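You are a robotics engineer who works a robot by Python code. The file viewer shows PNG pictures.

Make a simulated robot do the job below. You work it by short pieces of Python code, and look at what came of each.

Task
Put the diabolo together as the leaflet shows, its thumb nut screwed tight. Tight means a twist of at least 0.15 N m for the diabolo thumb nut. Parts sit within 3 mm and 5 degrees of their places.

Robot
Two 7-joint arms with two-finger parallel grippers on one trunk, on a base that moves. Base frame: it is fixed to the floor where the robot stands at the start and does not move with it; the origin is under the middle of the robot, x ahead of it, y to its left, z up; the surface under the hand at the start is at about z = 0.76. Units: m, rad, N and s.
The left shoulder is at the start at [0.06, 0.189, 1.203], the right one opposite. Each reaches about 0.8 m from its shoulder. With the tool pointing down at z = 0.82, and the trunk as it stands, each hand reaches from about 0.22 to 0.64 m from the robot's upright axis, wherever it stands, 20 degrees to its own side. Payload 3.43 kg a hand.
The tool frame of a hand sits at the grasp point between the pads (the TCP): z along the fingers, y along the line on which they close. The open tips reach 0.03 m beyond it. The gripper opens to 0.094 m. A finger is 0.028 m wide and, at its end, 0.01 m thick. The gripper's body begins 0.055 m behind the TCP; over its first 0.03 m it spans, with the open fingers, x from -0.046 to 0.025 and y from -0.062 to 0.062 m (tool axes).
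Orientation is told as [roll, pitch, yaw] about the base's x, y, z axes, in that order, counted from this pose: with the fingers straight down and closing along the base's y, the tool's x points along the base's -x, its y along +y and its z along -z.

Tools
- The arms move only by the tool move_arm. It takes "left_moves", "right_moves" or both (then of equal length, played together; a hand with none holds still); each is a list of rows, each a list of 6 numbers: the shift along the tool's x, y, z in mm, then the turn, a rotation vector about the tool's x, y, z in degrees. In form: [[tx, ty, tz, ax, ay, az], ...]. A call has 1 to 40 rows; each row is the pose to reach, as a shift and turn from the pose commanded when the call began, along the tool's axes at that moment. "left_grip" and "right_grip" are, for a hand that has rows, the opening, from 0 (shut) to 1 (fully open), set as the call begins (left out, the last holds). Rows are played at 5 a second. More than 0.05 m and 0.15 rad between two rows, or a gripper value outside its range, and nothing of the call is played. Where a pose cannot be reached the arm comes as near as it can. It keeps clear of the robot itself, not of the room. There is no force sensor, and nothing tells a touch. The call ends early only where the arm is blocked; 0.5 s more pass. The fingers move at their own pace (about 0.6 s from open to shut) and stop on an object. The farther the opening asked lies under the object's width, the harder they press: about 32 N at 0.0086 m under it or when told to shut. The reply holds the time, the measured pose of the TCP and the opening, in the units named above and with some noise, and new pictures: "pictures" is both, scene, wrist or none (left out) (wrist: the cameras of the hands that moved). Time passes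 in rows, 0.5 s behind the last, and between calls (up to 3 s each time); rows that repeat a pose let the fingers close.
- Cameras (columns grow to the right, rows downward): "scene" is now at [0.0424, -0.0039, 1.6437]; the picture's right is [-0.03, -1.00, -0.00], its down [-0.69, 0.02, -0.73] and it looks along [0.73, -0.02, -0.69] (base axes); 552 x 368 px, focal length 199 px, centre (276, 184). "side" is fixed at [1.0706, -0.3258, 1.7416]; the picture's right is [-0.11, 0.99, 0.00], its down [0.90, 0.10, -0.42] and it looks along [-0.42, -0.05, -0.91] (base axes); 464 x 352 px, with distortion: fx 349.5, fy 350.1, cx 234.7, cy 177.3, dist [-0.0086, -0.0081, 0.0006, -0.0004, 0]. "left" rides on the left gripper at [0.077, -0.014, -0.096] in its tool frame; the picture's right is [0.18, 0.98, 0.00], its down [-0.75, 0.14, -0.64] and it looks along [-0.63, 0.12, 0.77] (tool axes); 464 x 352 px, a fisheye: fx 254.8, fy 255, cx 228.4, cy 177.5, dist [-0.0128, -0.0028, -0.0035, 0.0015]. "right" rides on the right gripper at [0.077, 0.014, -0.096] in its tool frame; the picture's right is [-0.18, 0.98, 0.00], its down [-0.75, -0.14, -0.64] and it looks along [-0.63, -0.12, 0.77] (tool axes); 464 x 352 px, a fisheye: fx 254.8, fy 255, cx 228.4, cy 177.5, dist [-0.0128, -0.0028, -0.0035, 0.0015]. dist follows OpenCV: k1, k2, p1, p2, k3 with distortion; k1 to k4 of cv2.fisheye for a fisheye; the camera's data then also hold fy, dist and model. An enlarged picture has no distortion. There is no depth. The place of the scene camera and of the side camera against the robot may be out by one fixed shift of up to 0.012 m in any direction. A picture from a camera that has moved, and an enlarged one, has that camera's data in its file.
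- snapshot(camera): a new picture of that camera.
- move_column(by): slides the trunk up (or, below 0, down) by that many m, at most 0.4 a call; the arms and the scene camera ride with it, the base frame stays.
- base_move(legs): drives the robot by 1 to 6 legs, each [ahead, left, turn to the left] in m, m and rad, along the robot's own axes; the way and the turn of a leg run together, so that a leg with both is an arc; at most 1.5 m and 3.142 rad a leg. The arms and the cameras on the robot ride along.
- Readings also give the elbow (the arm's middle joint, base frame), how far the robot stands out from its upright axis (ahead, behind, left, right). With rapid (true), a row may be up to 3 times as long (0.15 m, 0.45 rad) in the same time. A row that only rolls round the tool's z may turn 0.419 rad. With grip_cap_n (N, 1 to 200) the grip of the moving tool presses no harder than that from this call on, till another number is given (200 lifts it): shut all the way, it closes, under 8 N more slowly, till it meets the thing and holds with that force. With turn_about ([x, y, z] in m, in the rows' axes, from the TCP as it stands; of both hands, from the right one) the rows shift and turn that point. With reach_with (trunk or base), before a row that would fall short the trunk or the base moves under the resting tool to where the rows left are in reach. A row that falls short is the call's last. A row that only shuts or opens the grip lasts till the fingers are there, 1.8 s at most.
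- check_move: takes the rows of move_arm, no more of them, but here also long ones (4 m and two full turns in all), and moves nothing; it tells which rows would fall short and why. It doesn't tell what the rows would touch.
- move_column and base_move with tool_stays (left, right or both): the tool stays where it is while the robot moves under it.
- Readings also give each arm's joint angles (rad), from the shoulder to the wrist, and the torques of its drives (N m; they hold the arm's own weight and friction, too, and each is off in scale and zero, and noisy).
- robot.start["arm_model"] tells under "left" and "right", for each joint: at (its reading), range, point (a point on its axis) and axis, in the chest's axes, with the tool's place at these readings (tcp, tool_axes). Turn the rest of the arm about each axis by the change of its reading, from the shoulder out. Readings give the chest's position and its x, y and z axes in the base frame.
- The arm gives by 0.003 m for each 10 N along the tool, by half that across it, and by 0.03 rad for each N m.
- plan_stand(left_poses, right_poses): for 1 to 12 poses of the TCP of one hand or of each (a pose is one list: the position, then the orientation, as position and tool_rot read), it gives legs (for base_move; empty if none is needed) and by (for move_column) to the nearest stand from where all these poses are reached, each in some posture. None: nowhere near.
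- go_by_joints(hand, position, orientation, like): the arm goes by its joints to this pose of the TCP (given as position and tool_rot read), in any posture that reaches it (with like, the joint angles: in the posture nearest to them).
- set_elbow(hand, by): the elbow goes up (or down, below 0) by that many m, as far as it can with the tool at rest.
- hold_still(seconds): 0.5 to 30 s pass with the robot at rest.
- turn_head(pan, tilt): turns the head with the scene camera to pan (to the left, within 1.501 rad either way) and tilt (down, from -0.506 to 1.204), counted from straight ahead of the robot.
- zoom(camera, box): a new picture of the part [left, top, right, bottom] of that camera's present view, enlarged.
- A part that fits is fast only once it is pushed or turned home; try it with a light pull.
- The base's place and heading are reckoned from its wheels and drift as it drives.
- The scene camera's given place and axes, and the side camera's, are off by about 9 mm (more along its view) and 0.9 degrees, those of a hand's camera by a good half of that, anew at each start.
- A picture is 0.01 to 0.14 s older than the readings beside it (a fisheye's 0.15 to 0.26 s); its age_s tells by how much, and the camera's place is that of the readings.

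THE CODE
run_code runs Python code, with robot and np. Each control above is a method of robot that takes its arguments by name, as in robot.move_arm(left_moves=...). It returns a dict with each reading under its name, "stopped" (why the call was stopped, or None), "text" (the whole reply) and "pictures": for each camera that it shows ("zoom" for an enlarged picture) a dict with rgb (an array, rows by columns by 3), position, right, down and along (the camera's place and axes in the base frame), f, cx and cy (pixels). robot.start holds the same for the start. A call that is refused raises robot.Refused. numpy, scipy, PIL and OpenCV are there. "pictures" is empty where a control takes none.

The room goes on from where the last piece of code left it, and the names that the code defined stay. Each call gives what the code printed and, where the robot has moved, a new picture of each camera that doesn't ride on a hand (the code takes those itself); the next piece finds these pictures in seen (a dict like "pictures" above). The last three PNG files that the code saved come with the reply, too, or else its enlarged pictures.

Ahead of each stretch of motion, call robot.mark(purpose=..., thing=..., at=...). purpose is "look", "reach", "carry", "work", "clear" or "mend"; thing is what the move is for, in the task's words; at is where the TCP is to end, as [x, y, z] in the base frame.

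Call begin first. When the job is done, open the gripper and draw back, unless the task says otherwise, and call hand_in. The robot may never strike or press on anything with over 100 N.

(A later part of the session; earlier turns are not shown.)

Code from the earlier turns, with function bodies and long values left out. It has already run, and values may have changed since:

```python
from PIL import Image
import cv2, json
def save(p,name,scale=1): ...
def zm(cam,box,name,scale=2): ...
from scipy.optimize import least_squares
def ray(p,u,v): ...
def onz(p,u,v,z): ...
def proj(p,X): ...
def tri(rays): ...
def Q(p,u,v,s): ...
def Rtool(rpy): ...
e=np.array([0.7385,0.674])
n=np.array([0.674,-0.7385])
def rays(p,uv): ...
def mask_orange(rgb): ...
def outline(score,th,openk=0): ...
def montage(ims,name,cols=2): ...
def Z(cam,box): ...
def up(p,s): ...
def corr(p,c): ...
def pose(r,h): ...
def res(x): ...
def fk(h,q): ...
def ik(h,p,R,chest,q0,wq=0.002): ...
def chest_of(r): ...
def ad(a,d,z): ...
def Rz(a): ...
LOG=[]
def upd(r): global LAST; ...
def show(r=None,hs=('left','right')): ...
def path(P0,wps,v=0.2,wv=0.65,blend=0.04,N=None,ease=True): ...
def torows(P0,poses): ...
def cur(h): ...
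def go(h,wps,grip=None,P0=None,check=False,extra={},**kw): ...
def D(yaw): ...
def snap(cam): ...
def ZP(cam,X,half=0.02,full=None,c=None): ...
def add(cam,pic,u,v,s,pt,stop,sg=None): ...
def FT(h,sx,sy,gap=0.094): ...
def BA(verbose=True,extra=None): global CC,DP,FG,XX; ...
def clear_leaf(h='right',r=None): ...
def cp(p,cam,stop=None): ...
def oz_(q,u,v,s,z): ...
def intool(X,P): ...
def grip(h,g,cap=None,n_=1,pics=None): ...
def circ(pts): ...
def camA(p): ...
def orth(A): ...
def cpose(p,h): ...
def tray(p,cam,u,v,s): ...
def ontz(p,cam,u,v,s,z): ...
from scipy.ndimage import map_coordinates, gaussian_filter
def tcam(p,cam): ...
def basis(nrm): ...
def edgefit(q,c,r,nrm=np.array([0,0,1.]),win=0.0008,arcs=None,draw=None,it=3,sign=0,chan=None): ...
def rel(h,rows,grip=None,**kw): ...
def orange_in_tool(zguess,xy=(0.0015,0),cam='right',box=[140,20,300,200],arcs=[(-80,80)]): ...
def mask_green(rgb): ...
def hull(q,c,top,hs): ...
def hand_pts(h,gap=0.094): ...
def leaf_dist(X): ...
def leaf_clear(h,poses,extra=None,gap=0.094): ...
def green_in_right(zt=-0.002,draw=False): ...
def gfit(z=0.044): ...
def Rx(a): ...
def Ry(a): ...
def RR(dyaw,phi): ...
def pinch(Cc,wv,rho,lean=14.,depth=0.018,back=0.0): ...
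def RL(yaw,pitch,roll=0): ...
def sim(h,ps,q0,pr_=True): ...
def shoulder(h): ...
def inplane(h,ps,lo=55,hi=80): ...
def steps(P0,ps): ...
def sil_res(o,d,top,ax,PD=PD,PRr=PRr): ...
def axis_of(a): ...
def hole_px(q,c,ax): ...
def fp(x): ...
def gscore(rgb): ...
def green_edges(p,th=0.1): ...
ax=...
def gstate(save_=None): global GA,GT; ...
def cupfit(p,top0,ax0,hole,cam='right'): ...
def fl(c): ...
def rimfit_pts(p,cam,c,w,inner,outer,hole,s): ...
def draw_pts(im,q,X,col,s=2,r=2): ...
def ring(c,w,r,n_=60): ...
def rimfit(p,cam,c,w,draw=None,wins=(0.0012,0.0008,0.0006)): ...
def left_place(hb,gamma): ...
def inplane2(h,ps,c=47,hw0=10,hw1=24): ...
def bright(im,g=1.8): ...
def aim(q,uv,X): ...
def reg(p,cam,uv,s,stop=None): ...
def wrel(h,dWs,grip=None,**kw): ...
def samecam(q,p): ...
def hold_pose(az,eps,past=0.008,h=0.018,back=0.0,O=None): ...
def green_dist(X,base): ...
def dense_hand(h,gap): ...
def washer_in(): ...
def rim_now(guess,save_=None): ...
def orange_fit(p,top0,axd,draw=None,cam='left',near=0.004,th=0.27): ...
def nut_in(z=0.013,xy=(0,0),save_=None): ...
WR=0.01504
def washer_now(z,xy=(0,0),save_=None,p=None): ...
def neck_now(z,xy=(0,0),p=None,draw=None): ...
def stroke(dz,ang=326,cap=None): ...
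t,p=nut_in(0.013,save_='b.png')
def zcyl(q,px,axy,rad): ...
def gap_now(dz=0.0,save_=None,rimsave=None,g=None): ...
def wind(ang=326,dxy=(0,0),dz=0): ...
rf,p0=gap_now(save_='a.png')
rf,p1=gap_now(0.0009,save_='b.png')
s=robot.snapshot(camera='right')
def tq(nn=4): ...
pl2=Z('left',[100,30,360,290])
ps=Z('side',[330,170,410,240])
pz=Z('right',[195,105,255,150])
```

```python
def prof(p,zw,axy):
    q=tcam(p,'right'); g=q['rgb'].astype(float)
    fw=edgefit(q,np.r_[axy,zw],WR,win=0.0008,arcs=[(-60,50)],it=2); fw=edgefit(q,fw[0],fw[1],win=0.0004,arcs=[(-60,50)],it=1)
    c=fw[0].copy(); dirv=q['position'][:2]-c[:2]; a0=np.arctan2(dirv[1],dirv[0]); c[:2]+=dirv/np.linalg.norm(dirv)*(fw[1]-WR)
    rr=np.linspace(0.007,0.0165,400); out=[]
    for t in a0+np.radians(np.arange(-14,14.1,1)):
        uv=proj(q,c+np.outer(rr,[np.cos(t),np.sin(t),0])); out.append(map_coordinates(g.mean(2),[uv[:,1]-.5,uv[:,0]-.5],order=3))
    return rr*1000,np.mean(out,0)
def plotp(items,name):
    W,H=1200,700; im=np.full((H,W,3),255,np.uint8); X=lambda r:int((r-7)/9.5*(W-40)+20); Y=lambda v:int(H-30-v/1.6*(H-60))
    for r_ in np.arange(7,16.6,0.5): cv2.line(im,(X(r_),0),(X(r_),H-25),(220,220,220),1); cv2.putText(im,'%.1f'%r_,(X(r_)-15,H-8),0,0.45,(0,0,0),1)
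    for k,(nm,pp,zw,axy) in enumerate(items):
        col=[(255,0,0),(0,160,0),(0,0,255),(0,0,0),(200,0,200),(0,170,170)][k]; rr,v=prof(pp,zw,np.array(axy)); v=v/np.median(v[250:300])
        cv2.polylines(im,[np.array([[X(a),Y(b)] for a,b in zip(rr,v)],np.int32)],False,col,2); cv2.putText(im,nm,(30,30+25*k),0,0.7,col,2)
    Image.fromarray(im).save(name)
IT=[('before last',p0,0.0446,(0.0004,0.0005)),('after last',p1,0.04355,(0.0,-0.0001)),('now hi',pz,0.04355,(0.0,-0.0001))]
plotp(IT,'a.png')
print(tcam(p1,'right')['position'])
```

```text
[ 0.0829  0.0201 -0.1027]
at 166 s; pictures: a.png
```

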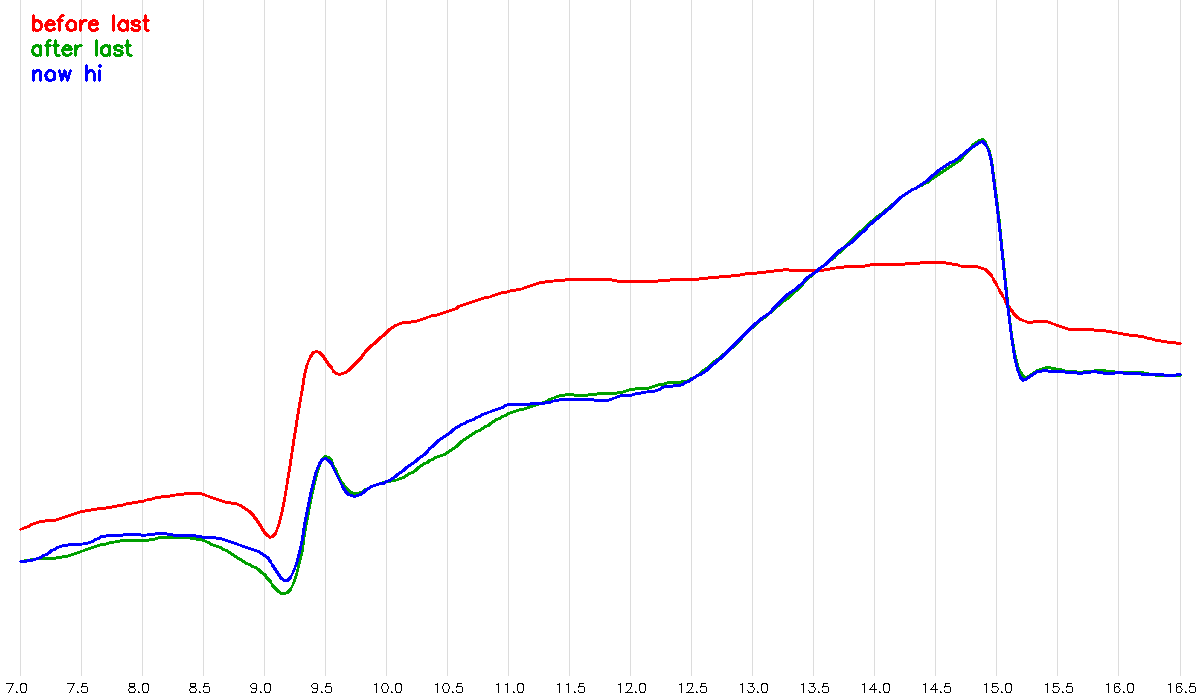

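```python
def flute(p,z=0.0127,xy=(0.0,0.0),draw=None):
    q=tcam(p,'right'); g=gaussian_filter(q['rgb'].astype(float),(0.8,0.8,0)); c=np.r_[xy,z]
    A=np.radians(np.concatenate([np.arange(-60,50,1.),np.arange(135,235,1.)])); s=np.linspace(0.0108,0.0128,81); R_=[]
    for t in A:
        uv=proj(q,c+np.outer(s,[np.cos(t),np.sin(t),0])); pr=np.stack([map_coordinates(g[...,i],[uv[:,1]-.5,uv[:,0]-.5],order=1) for i in range(3)],1)
        m=gaussian_filter(np.linalg.norm(np.gradient(pr,axis=0),axis=1),2); i=np.argmax(m[3:-3])+3; R_.append(s[i]*1000)
        if draw is not None: cv2.circle(draw,(int(uv[i,0]*2),int(uv[i,1]*2)),1,(0,255,0),-1)
    R_=np.array(R_); best=[]
    for N in (12,14,15,16,18):
        M=np.c_[np.ones_like(A),np.cos(A),np.sin(A),np.cos(N*A),np.sin(N*A)]; x=least_squares(lambda x:M@x-R_,[11.8,0,0,0,0],loss='cauchy',f_scale=0.1).x
        best.append((round(np.hypot(x[3],x[4]),3),N,round(np.degrees(np.arctan2(x[4],x[3]))/N,2),np.round(x[:3],2)))
    return max(best,key=lambda b:b[0])
print('p0',flute(p0,xy=(0.0006,0.0008))); print('p1',flute(p1,z=0.0122,xy=(0.0003,0.0002)))
robot.mark(purpose='work',thing='thumb nut',at=[0.699,0.0,0.888])
r=rel('right',[[0]*6,[0,0,0,0,0,9]],grip=0.0,grip_cap_n=200)
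show()
rf,p2=gap_now(save_='a.png'); im=bright(up(p2,2)); print('p2',flute(p2,z=0.0122,xy=(0.0003,0.0002),draw=im)); Image.fromarray(im).save('b.png')
```

```text
p0 (np.float64(0.258), 12, np.float64(12.77), array([11.84,  0.31,  0.16]))
p1 (np.float64(0.235), 12, np.float64(11.84), array([11.77,  0.31,  0.08]))
t 167.3 stopped None base [0.165, -0.1499, 0.723] chest z 1.2043
  left [0.6839 0.0079 0.7987] ad [0.5104 0.4551] rot [0.011, 1.315, 2.638] w 0.0879 
     q [-0.543, 1.649, 0.614, 0.321, -0.892, -0.92, -2.702] tq [0.97, -12.99, -2.78, -3.49, 0.63, -0.06, 0.03]
  right [ 0.6993 -0.0003  0.8879] ad [0.5162 0.4715] rot [-0.002, 0.0, -2.36] w 0.0265 
     q [0.11, 0.815, 0.55, 1.262, -0.003, 0.515, 2.976] tq [1.11, -22.44, -6.04, -2.19, 0.23, 0.01, 0.27]
  rim [-0.11  0.01 10.03] [0.0043 0.0059] washer z 43.63 neck z 42.37 gap 1.25 j7 2.976 tq [1.11, -22.44, -6.04, -2.19, 0.23, 0.01, 0.27] w 0.0265
p2 (np.float64(0.221), 12, np.float64(6.73), array([11.75,  0.34,  0.03]))
at 167 s; pictures: scene, side, a.png, b.png
```

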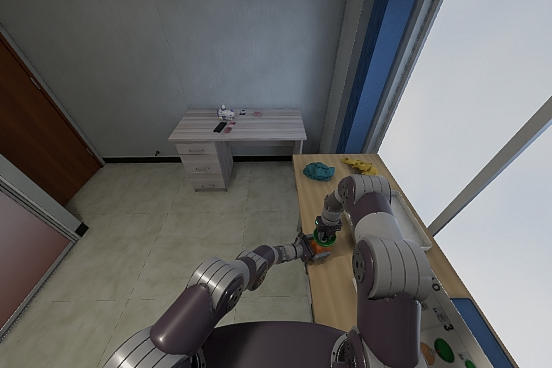

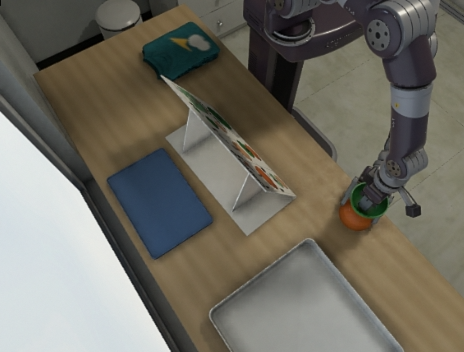

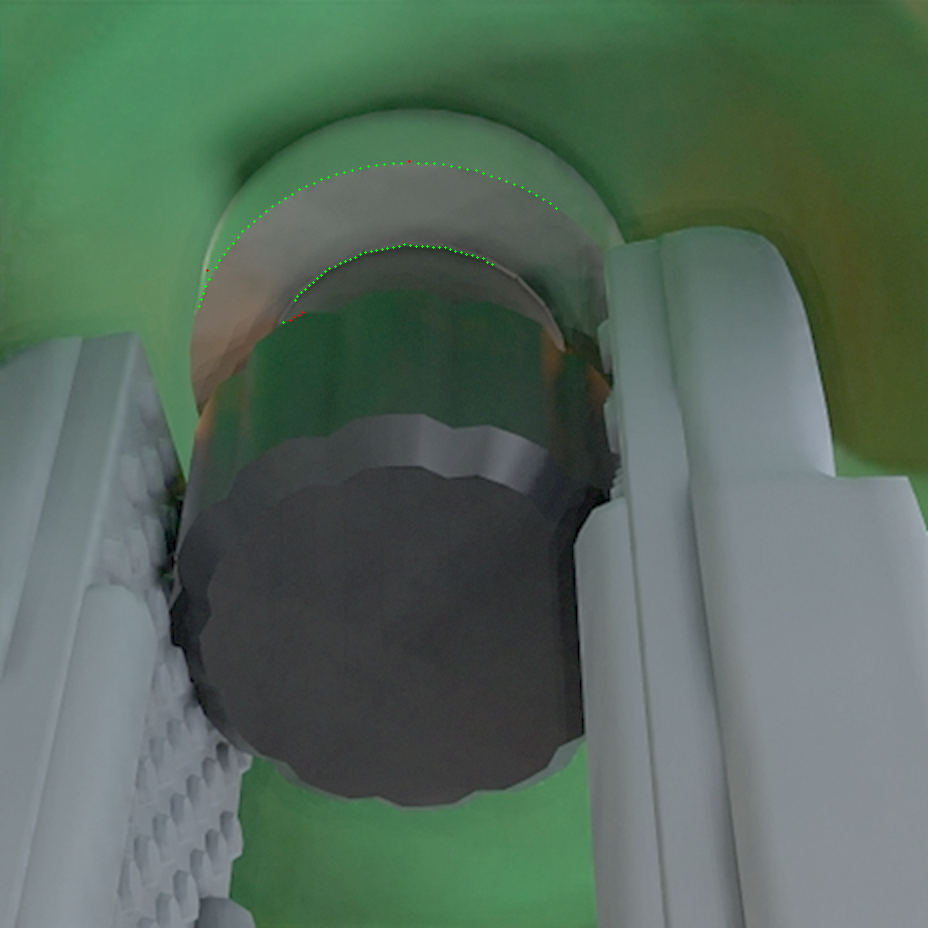

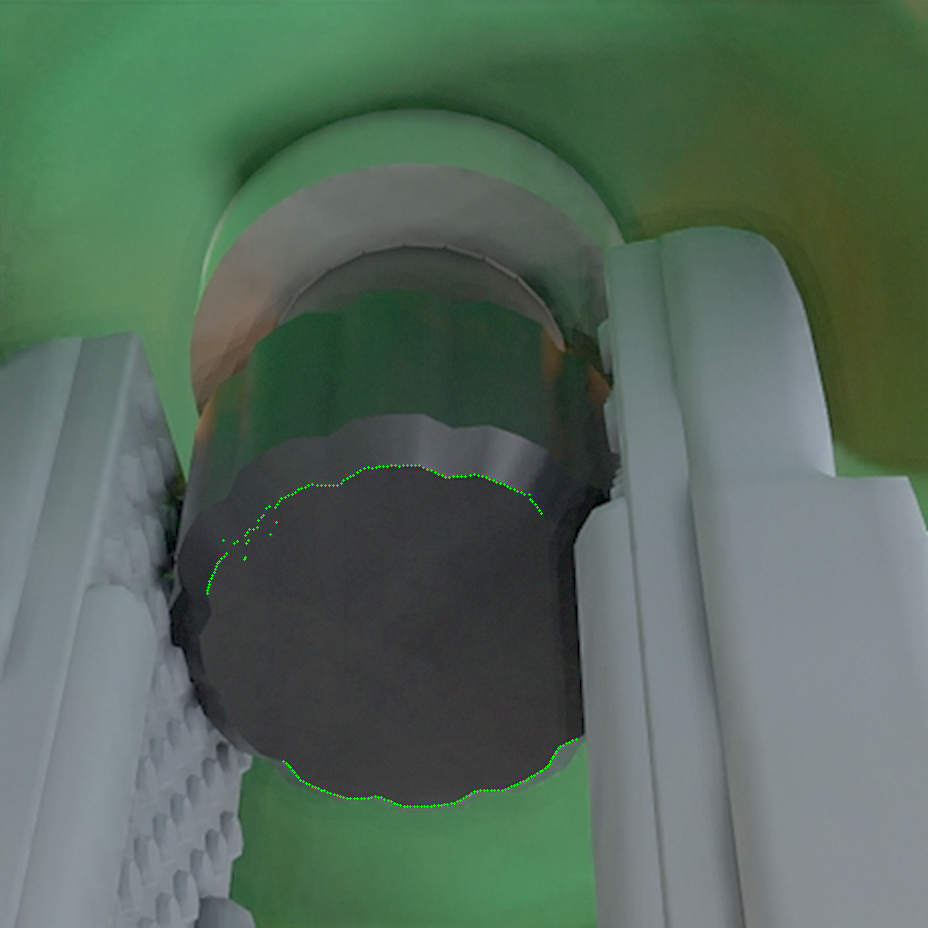

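```python
T=tq(2)
idle=[l['right_joint torques'][6] for l in LOG if 111<l['time']<161]; print('idle',np.mean(idle),np.std(idle))
rows=[[0,0,0,0,0,0],[0,0,-15,0,0,0],[0,0,-45,0,0,0],[0,0,-85,0,0,0],[0,0,-120,0,0,0]]
print(robot.check_move(right_moves=rows)['text'][:400])
pL,RL=cur('left'); print('left z axis',RL[:,2],'x',RL[:,0], 'ad dir',RL[:2,2]@e,RL[:2,2]@n)
lrows=[[0,0,0,0,0,0],[2,0,-15,0,0,0],[6,0,-45,0,0,0],[10,0,-85,0,0,0],[12,0,-120,0,0,0]]
print(robot.check_move(left_moves=lrows)['text'][:400])
print(robot.check_move(left_moves=lrows,right_moves=rows)['text'][:400])
```

```text
right tq [  1.24  -22.53   -6.12   -2.185   0.145  -0.08    0.175] j7 [0.14 0.21] 
 left tq [  0.895 -13.49   -2.715  -3.355   0.455  -0.075   0.08 ] w 0.0879 0.0265
idle -0.07470588235294119 0.02637236678995282
every row is in reach
left z axis [ 0.843  -0.4747 -0.253 ] x [ 0.2216 -0.1221  0.9675] ad dir 0.30256697192109444 0.9187608452276751
every row is in reach
every row is in reach
at 168 s; pictures: scene, side
```

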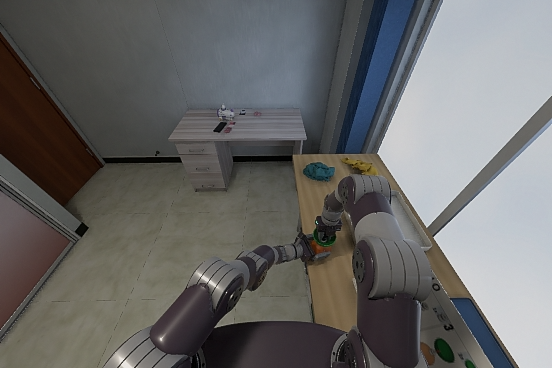

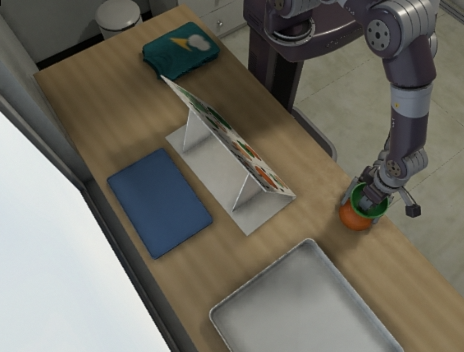

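```python
pR,RR=cur('right'); pL,RL=cur('left')
robot.mark(purpose='clear',thing='diabolo',at=[float(x) for x in pR-RR[:,2]*0.125])
rr=[[0]*6,[0,0,-12,0,0,0],[0,0,-38,0,0,0],[0,0,-72,0,0,0],[0,0,-105,0,0,0],[0,0,-125,0,0,0]]
ll=[[0]*6,[0,0,-8,0,0,0],[0,0,-32,0,0,0],[0,0,-68,0,0,0],[0,0,-105,0,0,0],[0,0,-125,0,0,0]]
print(robot.check_move(left_moves=ll,right_moves=rr)['text'][:200])
r=upd(robot.move_arm(left_moves=ll,right_moves=rr,left_grip=1.0,right_grip=0.40))
show()
pr=Z('right',[150,30,310,190]); pl=Z('left',[130,10,340,220]); ps=Z('side',[330,170,410,240])
Image.fromarray(bright(up(pr,2))).save('a.png'); Image.fromarray(up(pl,2)).save('b.png'); Image.fromarray(up(ps,2)).save('c.png')
```

```text
every row is in reach
t 170.4 stopped None base [0.165, -0.1499, 0.721] chest z 1.2031
  left [0.5766 0.065  0.8298] ad [0.4696 0.3406] rot [0.011, 1.312, 2.654] w 0.094 
     q [-0.328, 1.155, 1.147, 0.586, -0.965, -1.161, -2.927] tq [0.45, -13.46, -3.2, -3.7, 0.09, -0.98, 0.07]
  right [0.6992 0.0013 1.0122] ad [0.5172 0.4703] rot [0.0, -0.002, -2.372] w 0.0375 
     q [0.108, 0.539, 0.471, 1.391, -0.002, 0.738, 2.986] tq [0.2, -21.06, -6.3, -2.73, 0.05, -0.08, -0.08]
at 170 s; pictures: scene, side, a.png, b.png, c.png
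```

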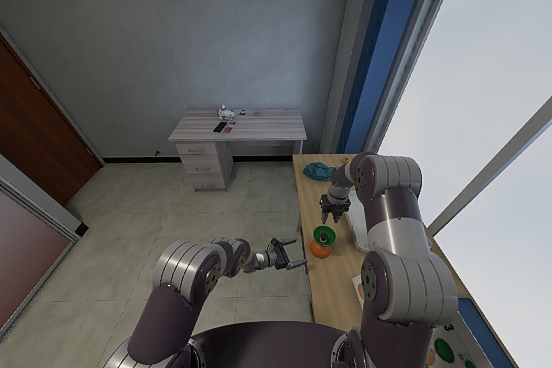

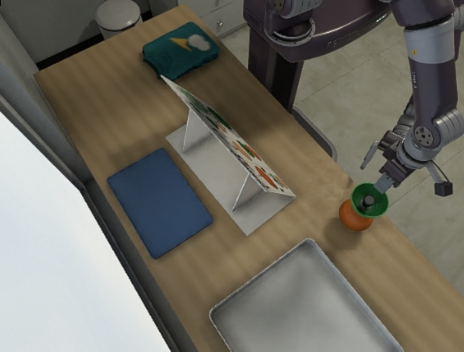

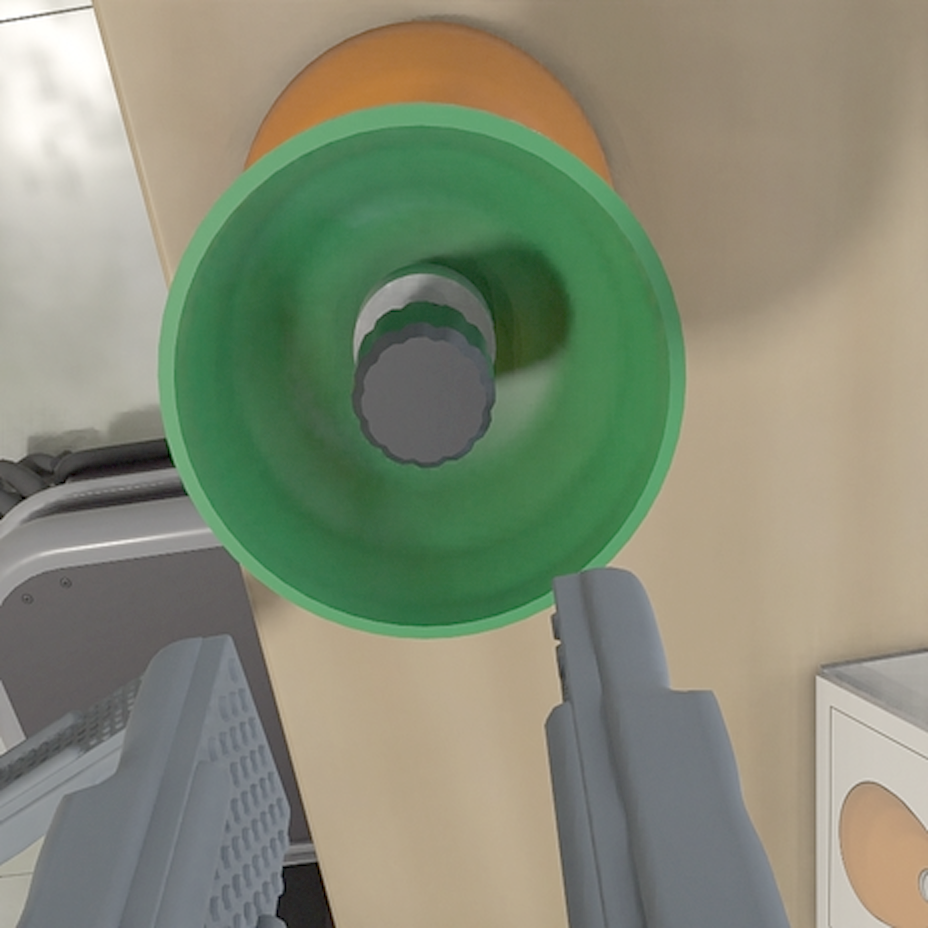

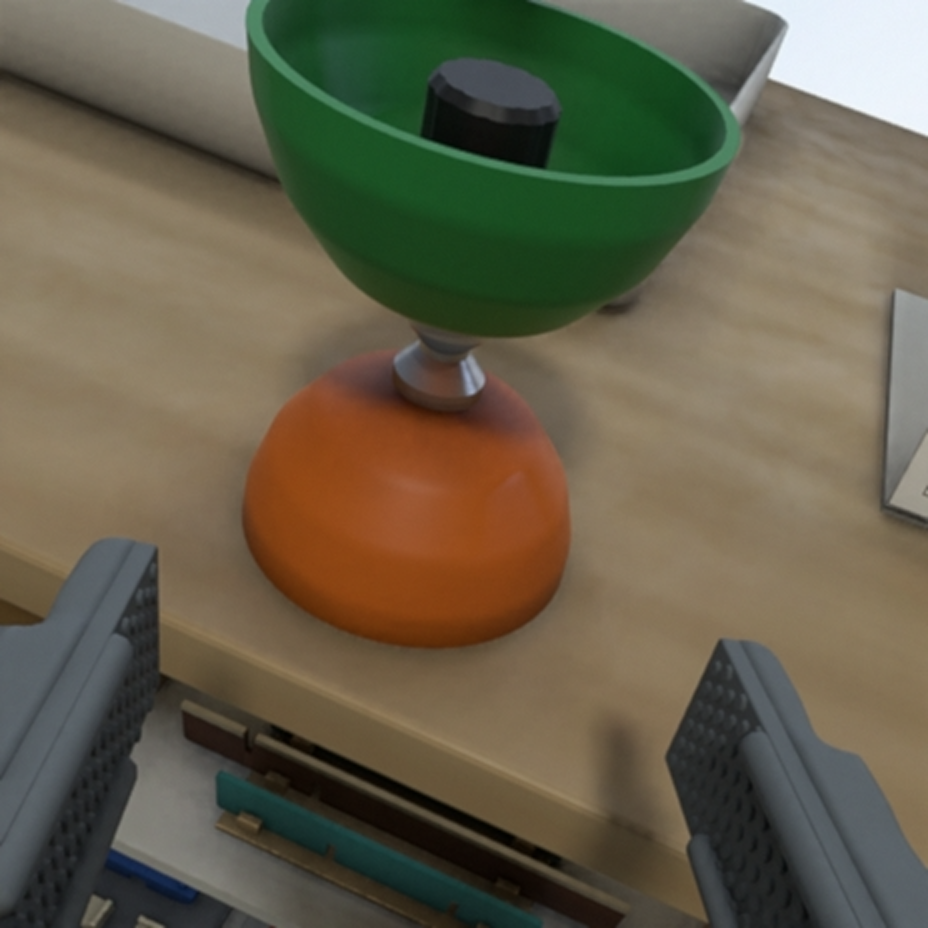

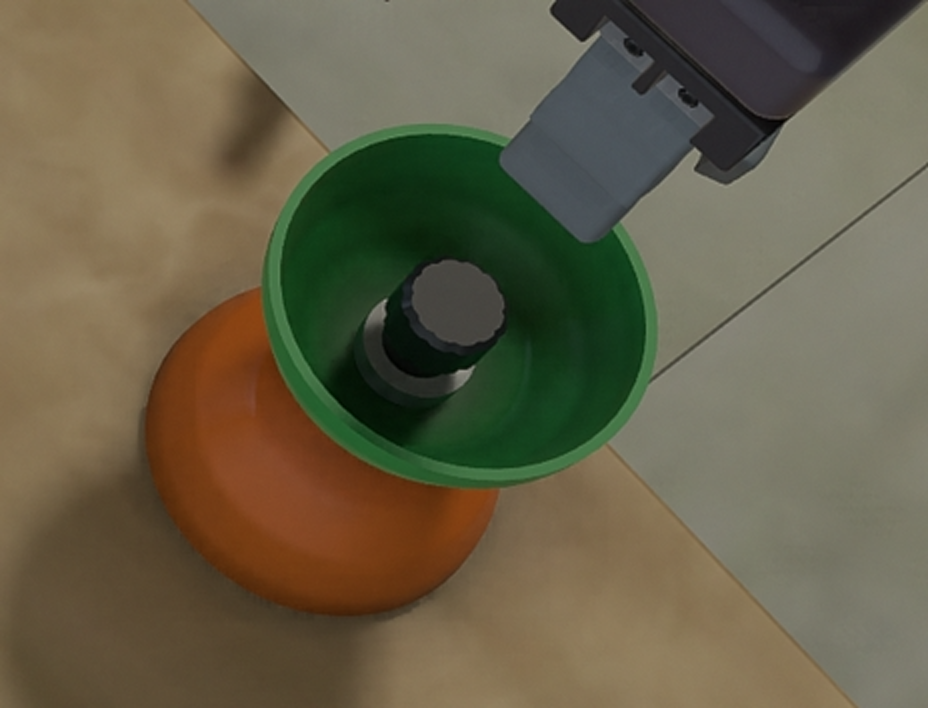

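```python
s0=robot.start['pictures']['side']; s1=snap('side')
montage([up(s0,2),up(s1,2)],'a.png')
pr=snap('right'); pl=snap('left'); montage([up(pr,2),up(pl,2)],'b.png')
pz=Z('left',[190,60,275,130]); Image.fromarray(bright(up(pz,2))).save('c.png')
```

```text
at 170 s; pictures: a.png, b.png, c.png
```

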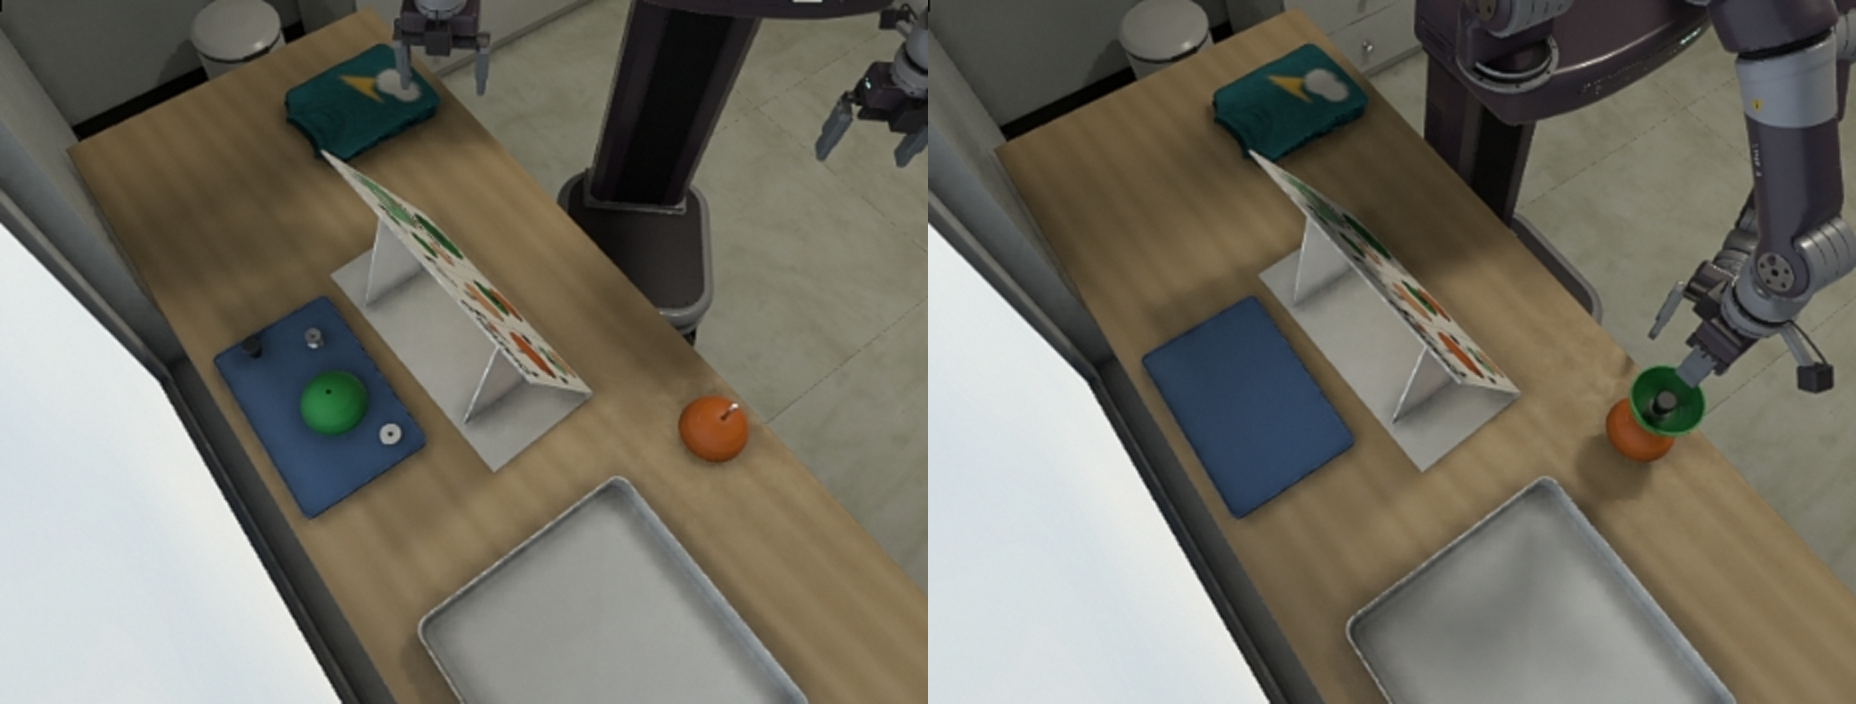

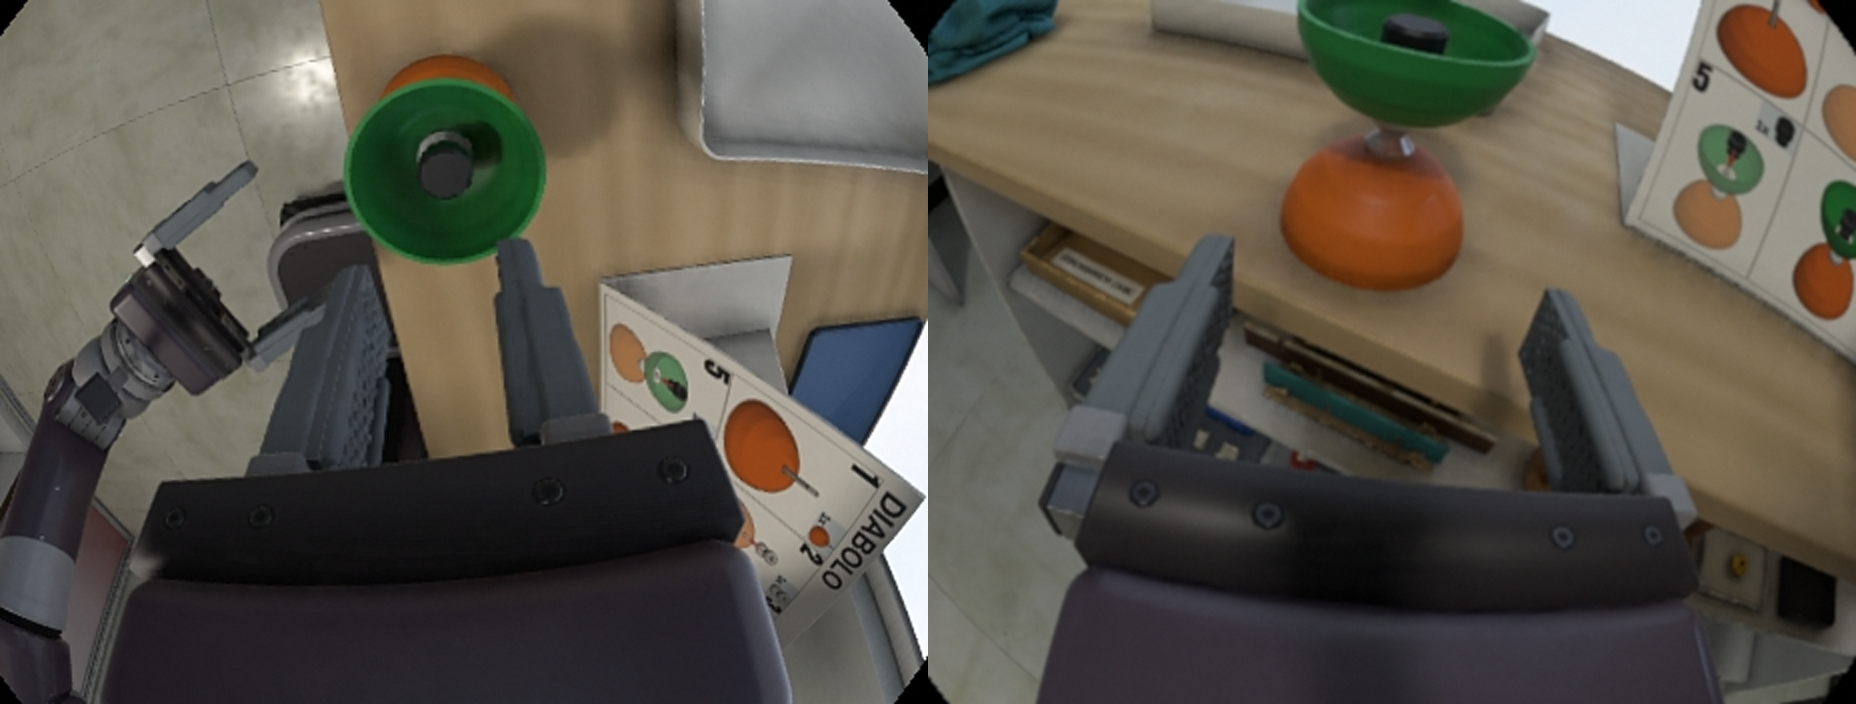

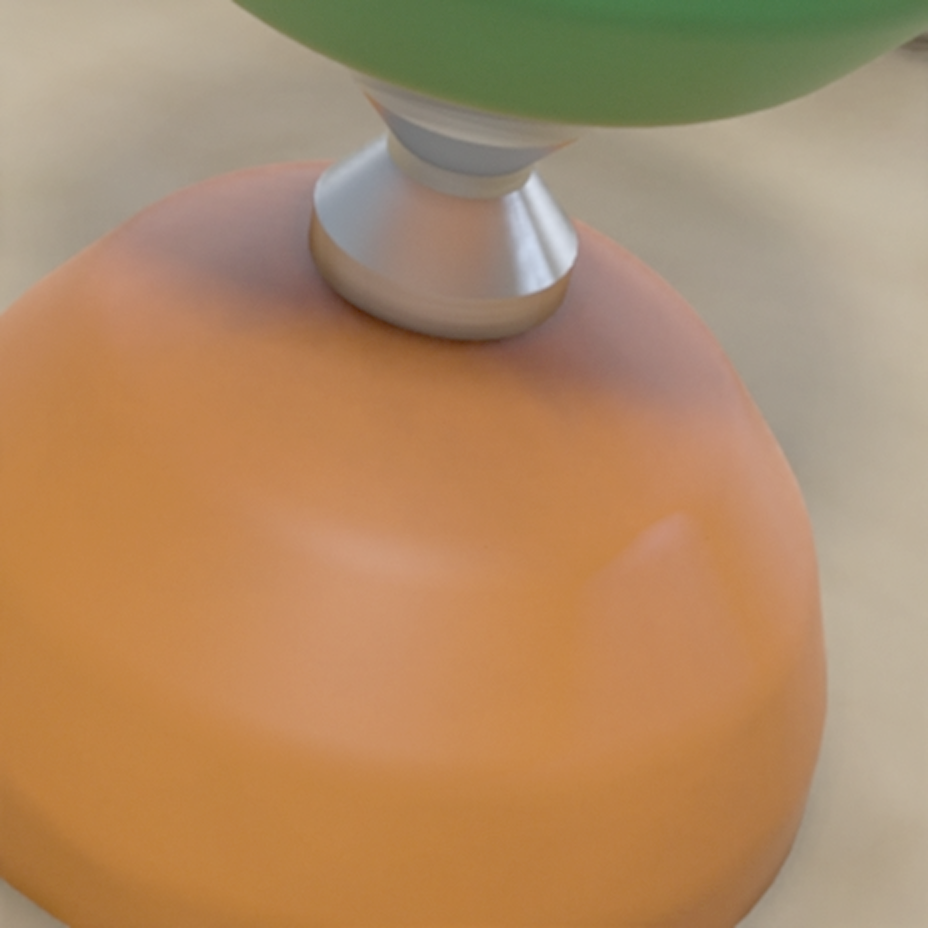

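Request:
hand_in()

```text
Handed in.
```

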